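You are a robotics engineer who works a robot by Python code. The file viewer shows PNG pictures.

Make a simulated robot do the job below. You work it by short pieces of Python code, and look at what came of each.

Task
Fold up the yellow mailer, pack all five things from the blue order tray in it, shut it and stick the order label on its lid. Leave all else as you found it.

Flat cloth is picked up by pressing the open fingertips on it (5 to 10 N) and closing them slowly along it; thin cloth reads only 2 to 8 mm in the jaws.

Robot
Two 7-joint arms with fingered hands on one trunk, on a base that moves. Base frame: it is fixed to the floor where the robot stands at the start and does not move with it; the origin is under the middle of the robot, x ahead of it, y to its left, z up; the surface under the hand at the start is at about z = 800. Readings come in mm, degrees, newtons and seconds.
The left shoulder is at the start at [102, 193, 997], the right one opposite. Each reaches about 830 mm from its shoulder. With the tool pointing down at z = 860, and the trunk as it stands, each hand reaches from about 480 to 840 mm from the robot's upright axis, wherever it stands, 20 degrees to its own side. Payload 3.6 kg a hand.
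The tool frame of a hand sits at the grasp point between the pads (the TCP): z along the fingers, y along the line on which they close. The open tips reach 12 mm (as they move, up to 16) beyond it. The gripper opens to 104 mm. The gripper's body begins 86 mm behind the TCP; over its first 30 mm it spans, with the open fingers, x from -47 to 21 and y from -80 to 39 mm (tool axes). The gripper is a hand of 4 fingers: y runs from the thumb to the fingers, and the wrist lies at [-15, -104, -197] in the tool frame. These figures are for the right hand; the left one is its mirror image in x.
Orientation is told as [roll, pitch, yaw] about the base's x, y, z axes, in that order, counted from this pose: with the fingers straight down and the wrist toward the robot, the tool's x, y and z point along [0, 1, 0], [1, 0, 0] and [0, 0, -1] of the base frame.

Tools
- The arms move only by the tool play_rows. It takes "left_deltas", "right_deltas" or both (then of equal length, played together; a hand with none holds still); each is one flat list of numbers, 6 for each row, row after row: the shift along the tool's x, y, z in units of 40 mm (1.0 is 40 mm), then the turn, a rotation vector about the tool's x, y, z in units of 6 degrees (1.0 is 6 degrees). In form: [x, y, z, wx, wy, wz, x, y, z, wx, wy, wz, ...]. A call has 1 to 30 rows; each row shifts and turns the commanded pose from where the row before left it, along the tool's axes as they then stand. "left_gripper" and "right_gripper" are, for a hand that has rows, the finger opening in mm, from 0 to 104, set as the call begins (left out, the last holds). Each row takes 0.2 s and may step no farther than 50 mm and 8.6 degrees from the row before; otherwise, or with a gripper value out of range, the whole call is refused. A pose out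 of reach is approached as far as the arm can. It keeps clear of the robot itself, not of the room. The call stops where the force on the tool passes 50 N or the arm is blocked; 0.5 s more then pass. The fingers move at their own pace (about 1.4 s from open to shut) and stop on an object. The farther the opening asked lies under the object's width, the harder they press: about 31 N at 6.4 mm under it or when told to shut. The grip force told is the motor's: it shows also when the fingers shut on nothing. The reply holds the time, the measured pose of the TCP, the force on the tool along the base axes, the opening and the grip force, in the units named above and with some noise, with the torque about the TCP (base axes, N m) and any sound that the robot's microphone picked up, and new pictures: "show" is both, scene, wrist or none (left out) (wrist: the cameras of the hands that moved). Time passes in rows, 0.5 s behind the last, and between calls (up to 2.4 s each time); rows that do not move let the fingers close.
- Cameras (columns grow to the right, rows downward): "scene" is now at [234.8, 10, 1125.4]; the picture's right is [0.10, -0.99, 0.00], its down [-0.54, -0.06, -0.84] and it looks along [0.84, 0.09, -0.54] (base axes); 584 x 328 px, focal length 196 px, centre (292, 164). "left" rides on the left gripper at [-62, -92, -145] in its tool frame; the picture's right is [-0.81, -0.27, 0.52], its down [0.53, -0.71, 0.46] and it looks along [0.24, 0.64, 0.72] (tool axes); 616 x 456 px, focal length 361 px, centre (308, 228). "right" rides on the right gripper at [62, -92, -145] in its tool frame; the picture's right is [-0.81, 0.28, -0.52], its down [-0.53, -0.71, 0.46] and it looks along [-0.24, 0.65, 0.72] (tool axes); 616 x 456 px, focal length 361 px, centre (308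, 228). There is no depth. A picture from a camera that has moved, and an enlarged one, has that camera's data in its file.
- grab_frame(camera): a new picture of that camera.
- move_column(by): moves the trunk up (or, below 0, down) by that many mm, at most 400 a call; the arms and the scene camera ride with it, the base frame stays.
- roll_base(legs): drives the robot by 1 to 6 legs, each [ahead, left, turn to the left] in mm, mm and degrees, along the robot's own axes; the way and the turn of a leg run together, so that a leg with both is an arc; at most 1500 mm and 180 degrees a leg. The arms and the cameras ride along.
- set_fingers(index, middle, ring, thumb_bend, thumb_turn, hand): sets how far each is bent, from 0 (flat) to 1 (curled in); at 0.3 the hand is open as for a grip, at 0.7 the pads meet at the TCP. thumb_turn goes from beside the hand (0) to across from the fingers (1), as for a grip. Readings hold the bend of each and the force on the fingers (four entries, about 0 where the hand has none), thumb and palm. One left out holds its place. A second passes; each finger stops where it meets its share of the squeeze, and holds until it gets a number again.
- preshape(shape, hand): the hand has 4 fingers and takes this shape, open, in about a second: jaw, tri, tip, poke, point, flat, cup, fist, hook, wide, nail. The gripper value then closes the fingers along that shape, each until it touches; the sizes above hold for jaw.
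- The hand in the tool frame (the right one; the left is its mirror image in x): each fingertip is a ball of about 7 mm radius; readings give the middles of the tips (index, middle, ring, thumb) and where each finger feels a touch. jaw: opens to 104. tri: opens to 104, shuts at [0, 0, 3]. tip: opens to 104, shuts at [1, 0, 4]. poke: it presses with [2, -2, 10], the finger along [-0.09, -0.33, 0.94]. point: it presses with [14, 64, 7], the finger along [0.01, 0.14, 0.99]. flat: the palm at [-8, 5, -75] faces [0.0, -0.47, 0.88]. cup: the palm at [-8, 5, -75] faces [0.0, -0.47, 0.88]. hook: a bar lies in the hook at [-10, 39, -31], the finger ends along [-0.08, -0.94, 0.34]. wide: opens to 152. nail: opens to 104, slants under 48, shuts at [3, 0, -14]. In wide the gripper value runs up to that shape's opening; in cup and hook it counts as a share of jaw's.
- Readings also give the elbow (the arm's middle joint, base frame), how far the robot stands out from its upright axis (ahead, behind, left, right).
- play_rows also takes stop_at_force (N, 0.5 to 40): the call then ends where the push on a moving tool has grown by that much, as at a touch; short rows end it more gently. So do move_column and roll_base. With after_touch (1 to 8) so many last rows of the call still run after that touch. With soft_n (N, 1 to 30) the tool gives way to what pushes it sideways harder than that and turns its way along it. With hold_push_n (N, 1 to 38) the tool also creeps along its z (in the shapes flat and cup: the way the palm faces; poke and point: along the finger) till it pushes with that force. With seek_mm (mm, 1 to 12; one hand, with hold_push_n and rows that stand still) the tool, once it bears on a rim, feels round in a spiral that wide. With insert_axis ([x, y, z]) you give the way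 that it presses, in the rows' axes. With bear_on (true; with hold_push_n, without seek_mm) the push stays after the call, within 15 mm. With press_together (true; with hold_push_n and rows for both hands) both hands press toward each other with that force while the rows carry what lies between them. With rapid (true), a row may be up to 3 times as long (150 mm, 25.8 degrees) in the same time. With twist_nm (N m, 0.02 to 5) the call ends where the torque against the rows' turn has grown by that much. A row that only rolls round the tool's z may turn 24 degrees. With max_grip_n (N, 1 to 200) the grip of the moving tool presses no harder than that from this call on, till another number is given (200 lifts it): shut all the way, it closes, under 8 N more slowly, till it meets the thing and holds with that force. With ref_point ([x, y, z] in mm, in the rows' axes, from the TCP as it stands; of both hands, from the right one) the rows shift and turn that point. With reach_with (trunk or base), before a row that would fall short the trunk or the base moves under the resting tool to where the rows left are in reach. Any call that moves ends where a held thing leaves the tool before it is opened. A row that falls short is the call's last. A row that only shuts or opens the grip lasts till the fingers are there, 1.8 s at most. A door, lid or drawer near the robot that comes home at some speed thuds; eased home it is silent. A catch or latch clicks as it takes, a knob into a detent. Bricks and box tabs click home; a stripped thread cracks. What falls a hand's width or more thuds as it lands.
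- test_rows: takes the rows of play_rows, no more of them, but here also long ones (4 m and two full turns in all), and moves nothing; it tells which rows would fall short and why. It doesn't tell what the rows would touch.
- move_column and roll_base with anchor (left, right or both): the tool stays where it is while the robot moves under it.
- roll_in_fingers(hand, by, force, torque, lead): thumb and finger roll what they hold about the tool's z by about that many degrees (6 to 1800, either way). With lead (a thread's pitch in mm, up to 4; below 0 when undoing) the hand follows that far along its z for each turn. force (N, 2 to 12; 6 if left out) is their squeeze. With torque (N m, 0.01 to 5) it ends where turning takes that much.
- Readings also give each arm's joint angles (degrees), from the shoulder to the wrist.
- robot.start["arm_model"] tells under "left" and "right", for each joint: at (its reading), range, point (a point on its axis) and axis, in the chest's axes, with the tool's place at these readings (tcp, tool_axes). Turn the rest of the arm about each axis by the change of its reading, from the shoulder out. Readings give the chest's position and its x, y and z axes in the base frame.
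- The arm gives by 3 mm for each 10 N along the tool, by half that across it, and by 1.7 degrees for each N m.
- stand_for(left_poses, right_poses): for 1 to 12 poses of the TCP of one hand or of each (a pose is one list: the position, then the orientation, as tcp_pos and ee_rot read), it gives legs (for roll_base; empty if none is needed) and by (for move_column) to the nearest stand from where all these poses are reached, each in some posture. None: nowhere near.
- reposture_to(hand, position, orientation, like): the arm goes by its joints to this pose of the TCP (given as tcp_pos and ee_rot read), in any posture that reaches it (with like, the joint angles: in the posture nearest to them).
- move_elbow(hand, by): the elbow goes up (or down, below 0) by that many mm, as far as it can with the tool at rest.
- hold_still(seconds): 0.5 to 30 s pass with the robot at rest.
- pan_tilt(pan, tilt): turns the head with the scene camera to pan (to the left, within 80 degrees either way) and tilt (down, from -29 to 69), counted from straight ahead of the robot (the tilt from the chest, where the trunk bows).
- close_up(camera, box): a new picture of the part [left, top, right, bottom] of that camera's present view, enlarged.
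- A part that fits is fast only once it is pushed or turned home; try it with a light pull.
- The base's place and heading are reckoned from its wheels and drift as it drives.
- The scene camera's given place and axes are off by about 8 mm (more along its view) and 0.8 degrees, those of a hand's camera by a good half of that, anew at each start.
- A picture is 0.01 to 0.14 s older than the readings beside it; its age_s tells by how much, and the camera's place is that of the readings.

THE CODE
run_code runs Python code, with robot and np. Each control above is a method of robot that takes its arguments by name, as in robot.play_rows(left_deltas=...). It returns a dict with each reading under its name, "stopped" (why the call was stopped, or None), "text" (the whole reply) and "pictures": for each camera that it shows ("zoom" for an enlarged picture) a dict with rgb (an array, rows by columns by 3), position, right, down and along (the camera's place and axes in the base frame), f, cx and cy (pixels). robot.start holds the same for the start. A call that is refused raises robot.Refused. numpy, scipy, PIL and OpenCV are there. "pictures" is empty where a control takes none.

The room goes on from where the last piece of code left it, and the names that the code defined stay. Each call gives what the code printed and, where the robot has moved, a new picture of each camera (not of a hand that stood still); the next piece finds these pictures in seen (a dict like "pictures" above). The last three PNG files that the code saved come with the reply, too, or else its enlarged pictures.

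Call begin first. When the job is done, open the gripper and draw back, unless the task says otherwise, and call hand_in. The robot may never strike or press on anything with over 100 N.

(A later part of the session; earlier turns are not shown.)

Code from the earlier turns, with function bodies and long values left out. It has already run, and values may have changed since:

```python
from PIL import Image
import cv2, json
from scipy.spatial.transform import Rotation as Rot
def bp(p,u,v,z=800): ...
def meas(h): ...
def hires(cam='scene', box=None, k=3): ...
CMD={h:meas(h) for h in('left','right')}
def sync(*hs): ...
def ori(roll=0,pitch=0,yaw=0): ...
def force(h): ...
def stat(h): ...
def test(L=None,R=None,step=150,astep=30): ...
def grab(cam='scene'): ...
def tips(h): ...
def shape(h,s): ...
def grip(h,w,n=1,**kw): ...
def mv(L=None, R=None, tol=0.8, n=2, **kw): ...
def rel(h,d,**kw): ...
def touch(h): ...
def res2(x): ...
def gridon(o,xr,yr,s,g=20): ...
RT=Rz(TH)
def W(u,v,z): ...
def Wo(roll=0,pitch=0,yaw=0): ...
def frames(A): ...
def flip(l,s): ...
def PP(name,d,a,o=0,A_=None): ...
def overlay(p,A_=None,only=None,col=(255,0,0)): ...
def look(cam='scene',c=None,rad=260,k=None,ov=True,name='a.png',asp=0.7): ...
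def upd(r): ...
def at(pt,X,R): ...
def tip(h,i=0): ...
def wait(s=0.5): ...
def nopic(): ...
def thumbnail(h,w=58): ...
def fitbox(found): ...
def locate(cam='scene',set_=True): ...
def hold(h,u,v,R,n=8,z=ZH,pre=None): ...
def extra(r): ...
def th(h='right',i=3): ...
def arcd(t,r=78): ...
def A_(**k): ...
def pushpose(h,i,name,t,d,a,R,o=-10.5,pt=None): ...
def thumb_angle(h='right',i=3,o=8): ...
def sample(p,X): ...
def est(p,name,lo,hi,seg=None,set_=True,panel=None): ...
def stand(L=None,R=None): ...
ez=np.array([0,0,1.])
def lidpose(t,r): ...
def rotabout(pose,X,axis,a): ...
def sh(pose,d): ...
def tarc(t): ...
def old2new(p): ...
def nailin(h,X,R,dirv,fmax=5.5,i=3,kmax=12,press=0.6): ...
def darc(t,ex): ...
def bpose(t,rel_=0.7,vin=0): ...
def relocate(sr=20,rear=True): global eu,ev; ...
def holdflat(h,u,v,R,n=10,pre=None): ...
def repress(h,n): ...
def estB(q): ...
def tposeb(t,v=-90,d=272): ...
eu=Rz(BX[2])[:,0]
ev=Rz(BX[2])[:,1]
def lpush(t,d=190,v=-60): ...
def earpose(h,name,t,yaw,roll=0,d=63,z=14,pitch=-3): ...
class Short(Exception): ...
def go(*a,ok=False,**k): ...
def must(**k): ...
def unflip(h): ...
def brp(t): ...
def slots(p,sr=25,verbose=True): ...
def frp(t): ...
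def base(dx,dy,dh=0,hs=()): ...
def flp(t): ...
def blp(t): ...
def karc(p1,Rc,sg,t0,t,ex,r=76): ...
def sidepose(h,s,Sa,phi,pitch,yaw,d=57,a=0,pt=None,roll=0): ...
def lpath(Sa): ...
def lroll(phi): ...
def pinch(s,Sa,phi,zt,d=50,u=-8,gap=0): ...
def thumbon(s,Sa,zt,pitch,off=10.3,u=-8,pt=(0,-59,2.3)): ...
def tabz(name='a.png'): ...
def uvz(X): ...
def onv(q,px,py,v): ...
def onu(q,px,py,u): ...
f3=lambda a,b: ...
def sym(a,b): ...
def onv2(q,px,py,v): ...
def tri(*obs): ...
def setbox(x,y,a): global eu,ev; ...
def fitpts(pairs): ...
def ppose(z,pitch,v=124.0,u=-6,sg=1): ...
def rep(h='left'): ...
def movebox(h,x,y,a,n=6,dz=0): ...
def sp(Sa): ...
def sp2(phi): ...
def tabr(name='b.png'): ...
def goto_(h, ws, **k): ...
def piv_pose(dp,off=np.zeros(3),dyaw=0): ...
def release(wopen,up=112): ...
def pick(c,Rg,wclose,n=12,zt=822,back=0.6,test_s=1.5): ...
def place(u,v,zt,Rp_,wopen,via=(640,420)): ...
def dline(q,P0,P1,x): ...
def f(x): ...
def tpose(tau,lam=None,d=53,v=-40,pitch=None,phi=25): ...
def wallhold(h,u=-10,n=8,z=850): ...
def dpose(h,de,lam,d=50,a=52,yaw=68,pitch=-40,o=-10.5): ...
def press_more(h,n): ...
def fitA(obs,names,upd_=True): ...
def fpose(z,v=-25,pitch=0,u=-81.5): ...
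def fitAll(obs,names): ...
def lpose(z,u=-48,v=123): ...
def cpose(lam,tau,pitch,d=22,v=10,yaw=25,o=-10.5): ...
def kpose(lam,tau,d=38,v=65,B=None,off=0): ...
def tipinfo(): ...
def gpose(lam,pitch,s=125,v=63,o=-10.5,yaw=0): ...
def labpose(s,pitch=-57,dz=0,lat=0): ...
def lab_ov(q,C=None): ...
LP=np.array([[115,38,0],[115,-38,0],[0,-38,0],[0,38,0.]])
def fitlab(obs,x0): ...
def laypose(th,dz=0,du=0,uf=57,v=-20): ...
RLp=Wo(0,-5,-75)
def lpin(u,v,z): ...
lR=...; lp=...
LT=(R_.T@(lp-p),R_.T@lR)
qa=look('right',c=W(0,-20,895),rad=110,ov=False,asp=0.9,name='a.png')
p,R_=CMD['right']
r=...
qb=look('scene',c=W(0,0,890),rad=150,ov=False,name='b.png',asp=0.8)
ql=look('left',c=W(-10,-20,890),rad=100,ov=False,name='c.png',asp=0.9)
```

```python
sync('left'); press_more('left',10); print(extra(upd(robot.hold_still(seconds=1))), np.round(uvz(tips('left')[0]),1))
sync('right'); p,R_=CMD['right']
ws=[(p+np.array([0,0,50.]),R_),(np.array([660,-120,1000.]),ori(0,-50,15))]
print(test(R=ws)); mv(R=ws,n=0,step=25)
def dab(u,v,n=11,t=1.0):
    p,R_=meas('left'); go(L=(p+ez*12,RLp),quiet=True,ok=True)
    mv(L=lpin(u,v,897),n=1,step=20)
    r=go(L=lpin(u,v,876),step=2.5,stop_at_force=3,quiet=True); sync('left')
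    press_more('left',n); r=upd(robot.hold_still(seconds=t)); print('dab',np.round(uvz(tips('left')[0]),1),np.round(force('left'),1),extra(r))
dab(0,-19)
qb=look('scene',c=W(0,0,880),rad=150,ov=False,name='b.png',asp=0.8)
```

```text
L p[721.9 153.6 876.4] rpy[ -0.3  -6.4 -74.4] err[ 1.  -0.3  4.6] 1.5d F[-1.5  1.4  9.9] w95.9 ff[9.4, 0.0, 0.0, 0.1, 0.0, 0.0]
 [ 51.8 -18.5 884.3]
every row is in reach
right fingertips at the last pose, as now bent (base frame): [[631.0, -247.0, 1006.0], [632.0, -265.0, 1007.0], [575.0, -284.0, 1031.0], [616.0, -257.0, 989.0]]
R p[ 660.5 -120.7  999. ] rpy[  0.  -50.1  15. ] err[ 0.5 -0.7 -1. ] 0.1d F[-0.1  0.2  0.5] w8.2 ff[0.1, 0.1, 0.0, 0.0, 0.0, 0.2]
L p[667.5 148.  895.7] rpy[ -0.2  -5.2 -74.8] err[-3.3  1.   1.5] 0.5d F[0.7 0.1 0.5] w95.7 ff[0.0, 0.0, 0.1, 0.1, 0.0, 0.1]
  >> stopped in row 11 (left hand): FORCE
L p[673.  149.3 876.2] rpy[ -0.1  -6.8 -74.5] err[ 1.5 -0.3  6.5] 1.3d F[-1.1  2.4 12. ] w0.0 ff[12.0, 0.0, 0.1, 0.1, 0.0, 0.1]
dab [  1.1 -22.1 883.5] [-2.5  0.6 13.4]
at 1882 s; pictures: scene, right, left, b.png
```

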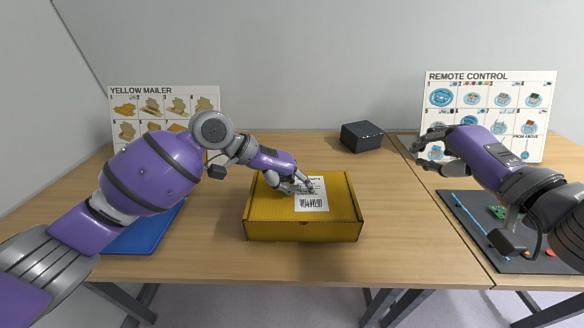

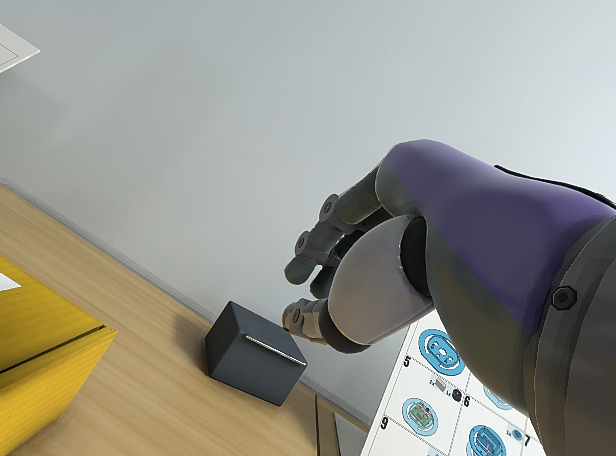

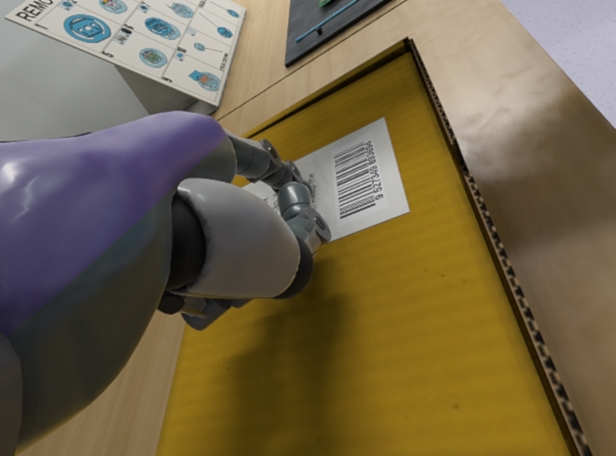

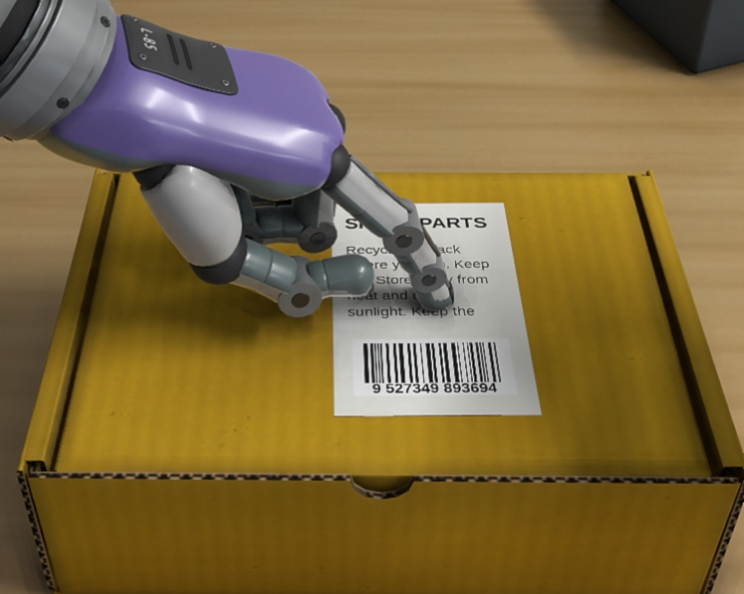

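```python
import io,contextlib
pts=[(-24,-19),(-47,-19),(-47,8),(-24,8),(0,8),(24,8),(47,8),(24,-19),(47,-46),(24,-46),(0,-46),(-24,-46),(-47,-46)]
for u,v in pts:
    buf=io.StringIO()
    with contextlib.redirect_stdout(buf): dab(u,v,t=0.6)
    print([l for l in buf.getvalue().splitlines() if l.startswith('dab') or 'sound' in l or 'reach' in l])
p,R_=meas('left'); goto_('left',[(p+ez*40,RLp)],step=10)
mv(L=lpin(-20,190,975),n=0,step=25)
qb=look('scene',c=W(0,0,860),rad=170,ov=False,name='b.png',asp=0.8)
```

```text
['dab [-21.7 -21.7 882.6] [0.1 2.1 9.9] ']
['dab [-48.7 -20.9 881.3] [-1.8  0.5 10.5] ']
['dab [-47.4   7.5 882.3] [-1.9  2.1 11.6] ']
['dab [-25.    4.7 882.4] [-0.6  1.8  9.6] ']
['dab [  1.1   5.4 883.7] [-0.3  2.2 12.8] ']
['dab [ 25.    7.3 884.7] [0.6 2.9 8.8] ']
['dab [ 47.    3.8 885. ] [-1.6  1.   9.7] ']
['dab [ 26.4 -20.9 884.4] [-0.   0.2  9.1] ']
['dab [ 47.7 -49.8 886. ] [ 0.4 -0.6 11.7] ']
['dab [ 24.5 -47.1 884.7] [ 0.5  2.4 10.2] ']
['dab [ -1.1 -47.2 883.7] [-1.4  1.8 11. ] ']
['dab [-23.5 -49.5 882.1] [-0.3  1.1 10.6] ']
['dab [-47.3 -46.  881.8] [ 0.3  1.  10.9] ']
  !! short ['left']
L p[649.6 357.7 971. ] rpy[  0.   -4.8 -74.7] err[ 1.1 -2.6  1.4] 0.3d F[-0.6  0.8 -1.6] w96.1 ff[0.1, 0.0, 0.0, 0.0, 0.1, 0.0]
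at 1988 s; pictures: scene, left, b.png
```

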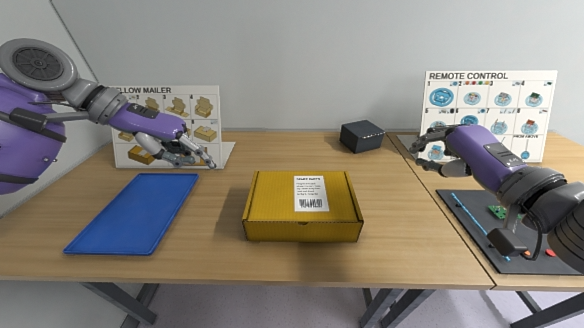

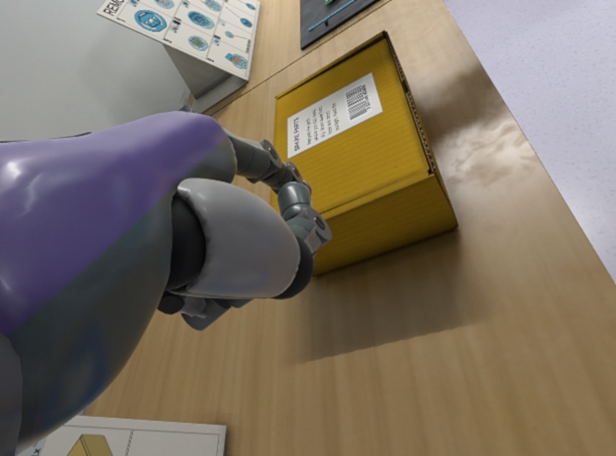

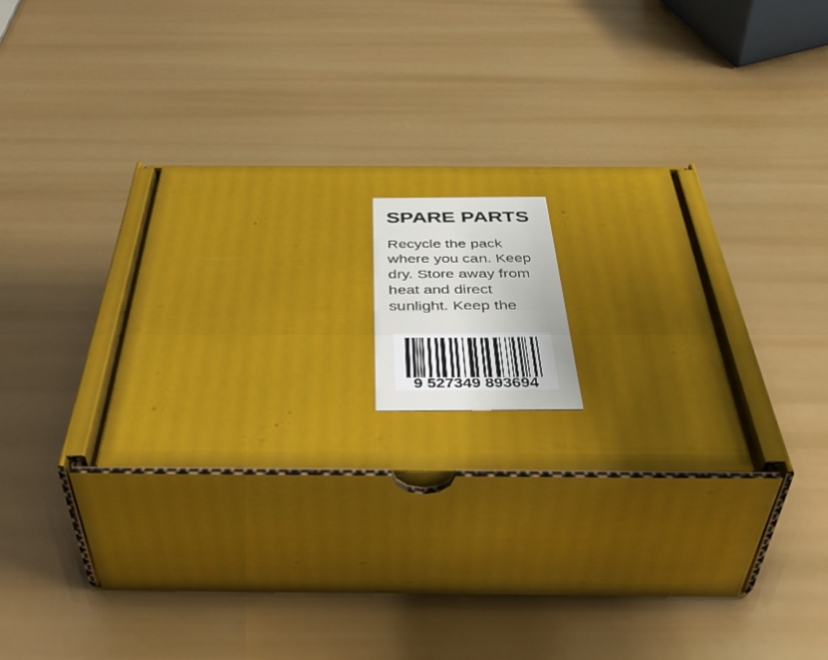

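```python
q0_=hires('scene',[232,160,372,250],6)
mv(L=[lpin(0,-35,925),lpin(0,-35,897)],n=1,step=25)
r=go(L=lpin(0,-35,876),step=2.5,stop_at_force=2.5,quiet=True); sync('left'); press_more('left',5)
p,R_=CMD['left']
for k in (6,12,18,24):
    r=go(L=(p+ev*k,R_),keep=True,ok=True,step=3)
print(np.round(uvz(tips('left')[0]),1))
p,R_=meas('left'); goto_('left',[(p+ez*40,RLp)],step=10)
mv(L=lpin(-20,190,975),n=0,step=25)
q1_=hires('scene',[232,160,372,250],6)
def labbox(q):
    im=q['rgb'].astype(int); m=((im[...,2]>140)&(im[...,0]>150)).astype(np.uint8)
    c=max(cv2.findContours(m,cv2.RETR_EXTERNAL,cv2.CHAIN_APPROX_NONE)[0],key=cv2.contourArea)
    ap=cv2.approxPolyDP(c,8,True)[:,0]; return np.round([uvz(bp(q,u+.5,v+.5,878))[:2] for u,v in ap],1).tolist()
print(labbox(q0_)); print(labbox(q1_))
Image.fromarray(np.vstack([q0_['rgb'],q1_['rgb']])).save('a.png')
```

```text
!! short ['left']
L p[669.7 133.  891.1] rpy[ -0.2  -5.2 -74.2] err[-0.2 -2.4 -1. ] 0.3d F[-0.3  0.5  0. ] w96.1 ff[0.1, 0.0, 0.0, 0.0, 0.1, 0.0]
  >> stopped in row 7 (left hand): FORCE
L p[669.4 133.1 877.7] rpy[  0.1  -5.3 -74.5] err[0.2 0.  2. ] 0.2d F[-0.6  1.1  4.8] w0.0 ff[5.1, 0.1, 0.0, 0.0, 0.0, 0.0]
L p[670.1 139.  877.2] rpy[  0.1  -5.3 -74.5] err[0.9 0.  1.5] 0.2d F[-0.3 -2.7  4.1] w0.0 ff[3.6, 0.0, 0.0, 0.0, 0.0, 0.0]
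L p[667.9 144.9 877.7] rpy[  0.1  -5.4 -74.5] err[-1.2 -0.1  2. ] 0.3d F[-0.4 -2.3  4.7] w0.0 ff[4.6, 0.1, 0.0, 0.0, 0.1, 0.0]
L p[669.4 149.5 877.4] rpy[  0.1  -5.4 -74.6] err[ 0.4 -1.5  1.7] 0.3d F[-0.  -2.3  3.8] w96.0 ff[4.2, 0.1, 0.0, 0.1, 0.0, 0.0]
L p[669.4 157.4 879. ] rpy[  0.1  -5.4 -74.6] err[0.4 0.4 3.3] 0.3d F[-0.3 -2.4  4.3] w0.0 ff[4.3, 0.1, 0.0, 0.1, 0.0, 0.0]
[ -0.9 -13.8 885.1]
L p[649.4 358.5 970.1] rpy[ -0.1  -4.6 -74.5] err[ 1.4 -2.5  0.8] 0.4d F[0.1 0.  0.4] w0.0 ff[0.0, 0.0, 0.1, 0.1, 0.0, 0.0]
[[61.7, 17.6], [-55.3, 16.4], [-54.0, -58.9], [61.8, -58.2]]
[[62.6, -57.8], [61.1, 18.1], [-55.3, 16.5], [-53.9, -58.9], [-30.1, -55.3], [-25.6, -58.5]]
at 2001 s; pictures: scene, left, a.png
```

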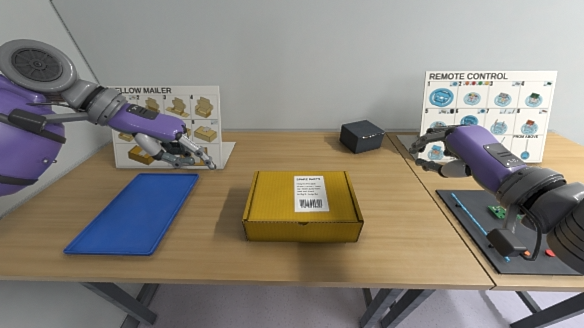

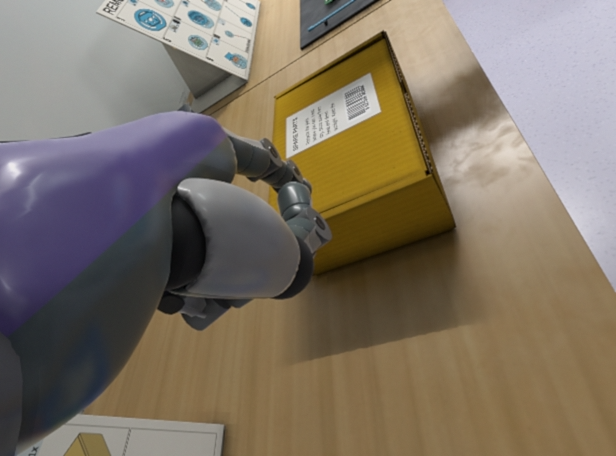

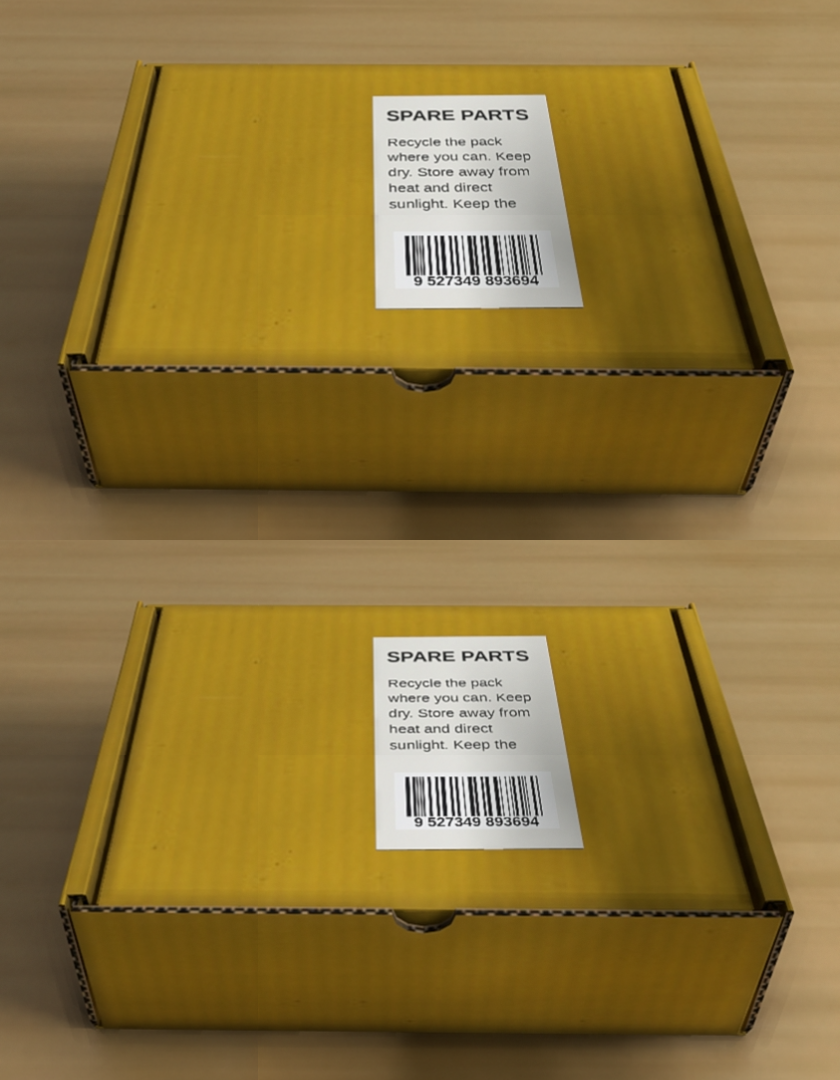

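```python
sync()
wl=(np.array([560,400,1040.]),ori(0,-15,-45)); wr=(np.array([560,-200,1060.]),ori(0,-40,15))
print(test(L=wl,R=wr))
mv(L=wl,R=wr,n=0,step=25)
for h in ('left','right'): shape(h,'jaw'); grip(h,100,4)
r=upd(robot.hold_still(seconds=20)); print(extra(r),stat('left'),stat('right'))
q1_=hires('scene',[232,160,372,250],6); Image.fromarray(q1_['rgb']).save('a.png'); print(labbox(q1_))
p=grab('scene'); Image.fromarray(p['rgb']).resize((1168,656),Image.LANCZOS).save('b.png')
Image.fromarray(np.array(robot.start['pictures']['scene']['rgb']).astype(np.uint8)).resize((1168,656),Image.LANCZOS).save('c.png')
```

```text
every row is in reach
left fingertips at the last pose, as now bent (base frame): [[651.0, 216.0, 1057.0], [626.0, 297.0, 1094.0], [637.0, 310.0, 1099.0], [627.0, 245.0, 1074.0]]
right fingertips at the last pose, as now bent (base frame): [[515.0, -305.0, 1064.0], [516.0, -323.0, 1064.0], [464.0, -341.0, 1098.0], [497.0, -315.0, 1050.0]]
  !! short ['left']
L p[ 555.7  401.8 1042.7] rpy[  0.1 -15.2 -44.6] err[-4.3  1.8  2.7] 0.5d F[ 0.6 -0.2 -0.5] w0.0 ff[0.1, 0.0, 0.1, 0.0, 0.0, 0.1]
R p[ 560.8 -203.2 1061.8] rpy[ -0.1 -40.3  15.2] err[ 0.8 -3.2  1.8] 0.3d F[1.1 0.1 0.2] w8.2 ff[0.0, 0.1, 0.0, 0.0, 0.1, 0.0]
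 L p[ 555.8  401.8 1042.6] rpy[  0.1 -15.1 -44.6] err[-4.2  1.8  2.6] 0.4d F[-0.8  0.3 -0.4] w95.6 ff[0.1, 0.1, 0.0, 0.1, 0.1, 0.1] R p[ 560.4 -202.9 1060.7] rpy[ -0.1 -40.3  15.2] err[ 0.4 -2.9  0.7] 0.3d F[ 0.2 -0.6 -0.6] w99.2 ff[0.0, 0.0, 0.1, 0.0, 0.1, 0.0]
[[61.8, 17.7], [-55.2, 16.5], [-54.4, -58.8], [62.0, -58.2]]
at 2027 s; pictures: scene, right, left, a.png, b.png, c.png
```

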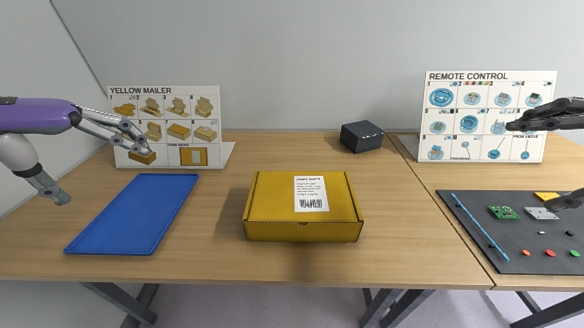

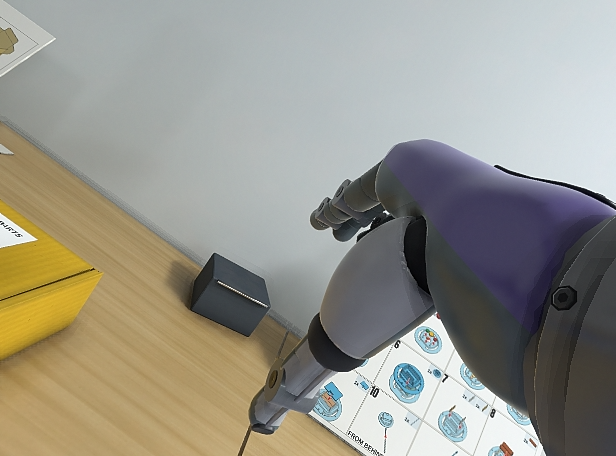

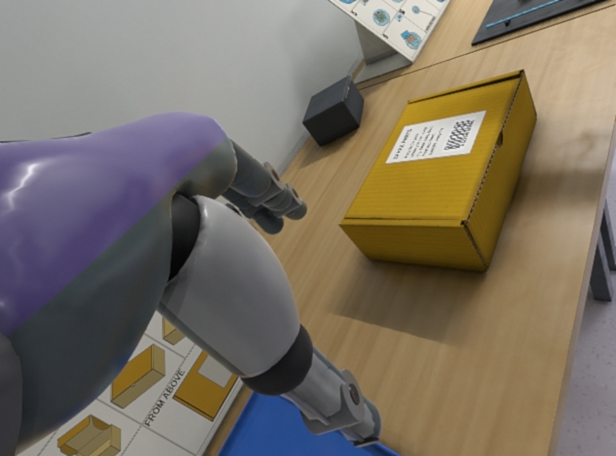

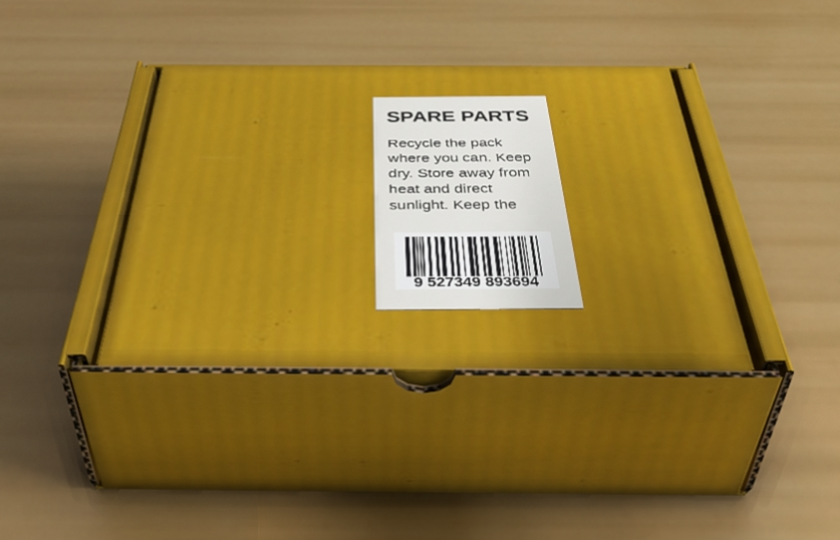

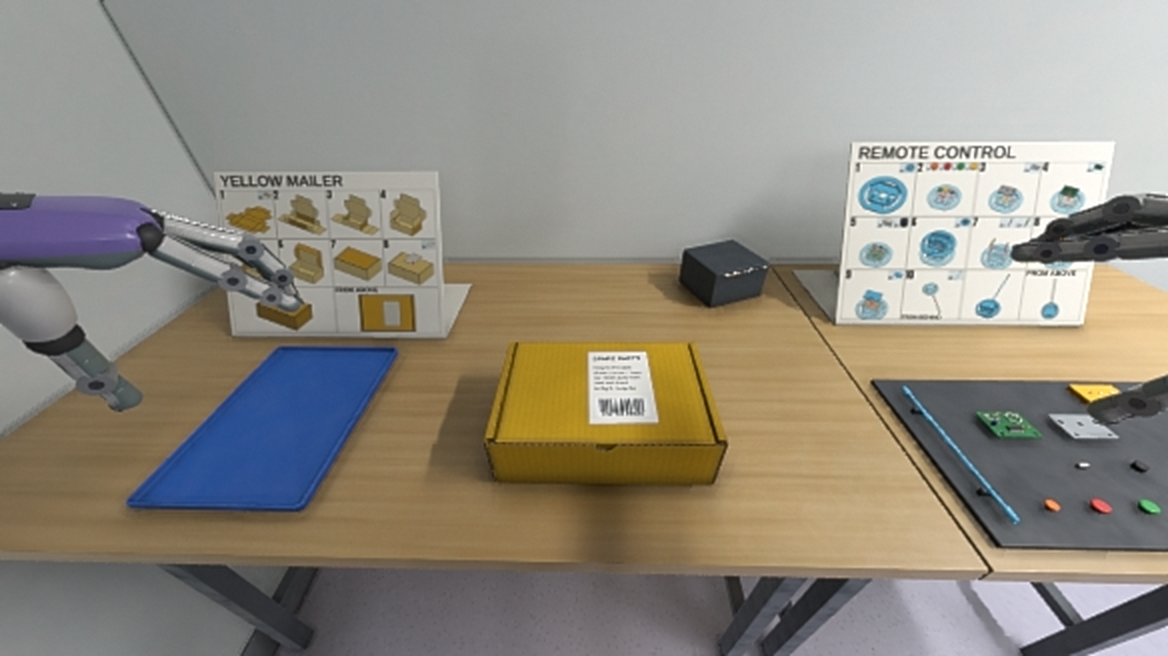

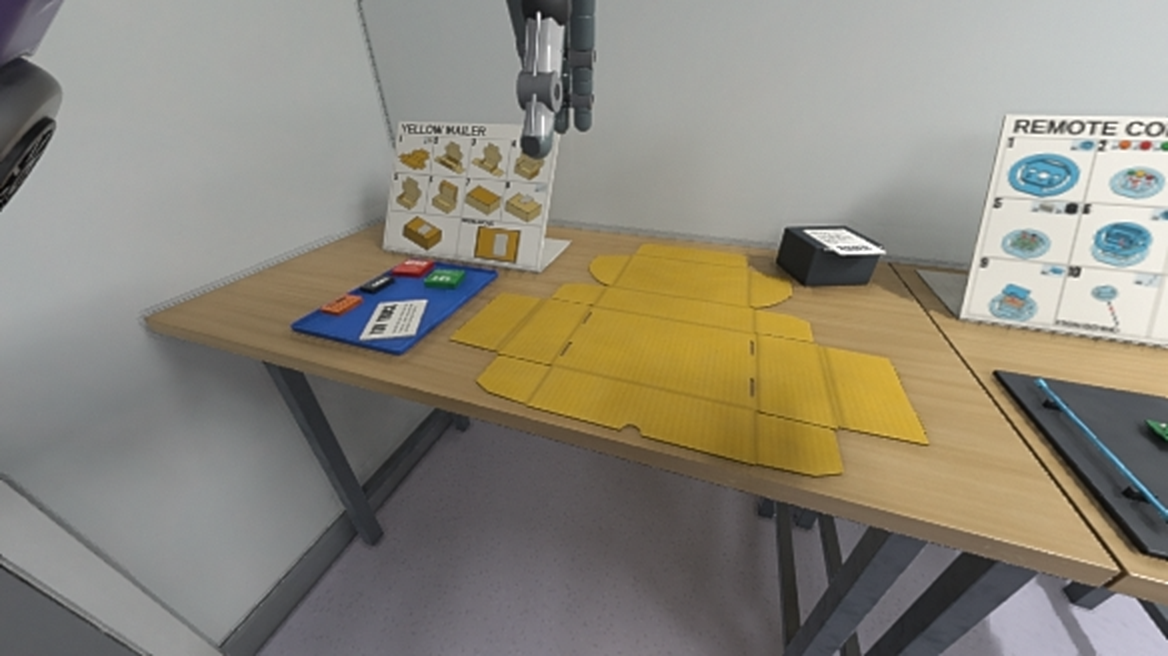

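```python
s=robot.start['pictures']['scene']
s0=dict(s)
for k in ('position','right','down','along'): s0[k]=RT.T@np.array(s[k],float)
for nm,a,b,z in [('tray FL',(292,326),(127,504),806),('tray FR',(401,353),(305,508),806),('tray BR',(497,271),(397,349),806),('sheet R foot',(541,272),(446,338),800),('remote sheet L foot',(960,319),(835,324),800),('dispenser corner',(806,286),(711,307),800),('mat BL',(994,372),(871,381),803)]:
    X0=bp(s0,a[0]/2,a[1]/2,z); X1=bp(p,b[0]/2,b[1]/2,z); print(nm,np.round(X0[:2]),np.round(X1[:2]),round(np.linalg.norm(X0-X1)))
```

```text
tray FL [565. 633.] [555. 639.] 12
tray FR [560. 430.] [554. 436.] 8
tray BR [837. 435.] [822. 442.] 16
sheet R foot [871. 358.] [859. 373.] 19
remote sheet L foot [ 915. -341.] [ 906. -308.] 34
dispenser corner [ 966. -126.] [ 957. -102.] 25
mat BL [ 766. -320.] [ 762. -291.] 29
at 2027 s; pictures: none, as the robot has not moved
```

Request:
hand_in()

```text
Handed in.
```

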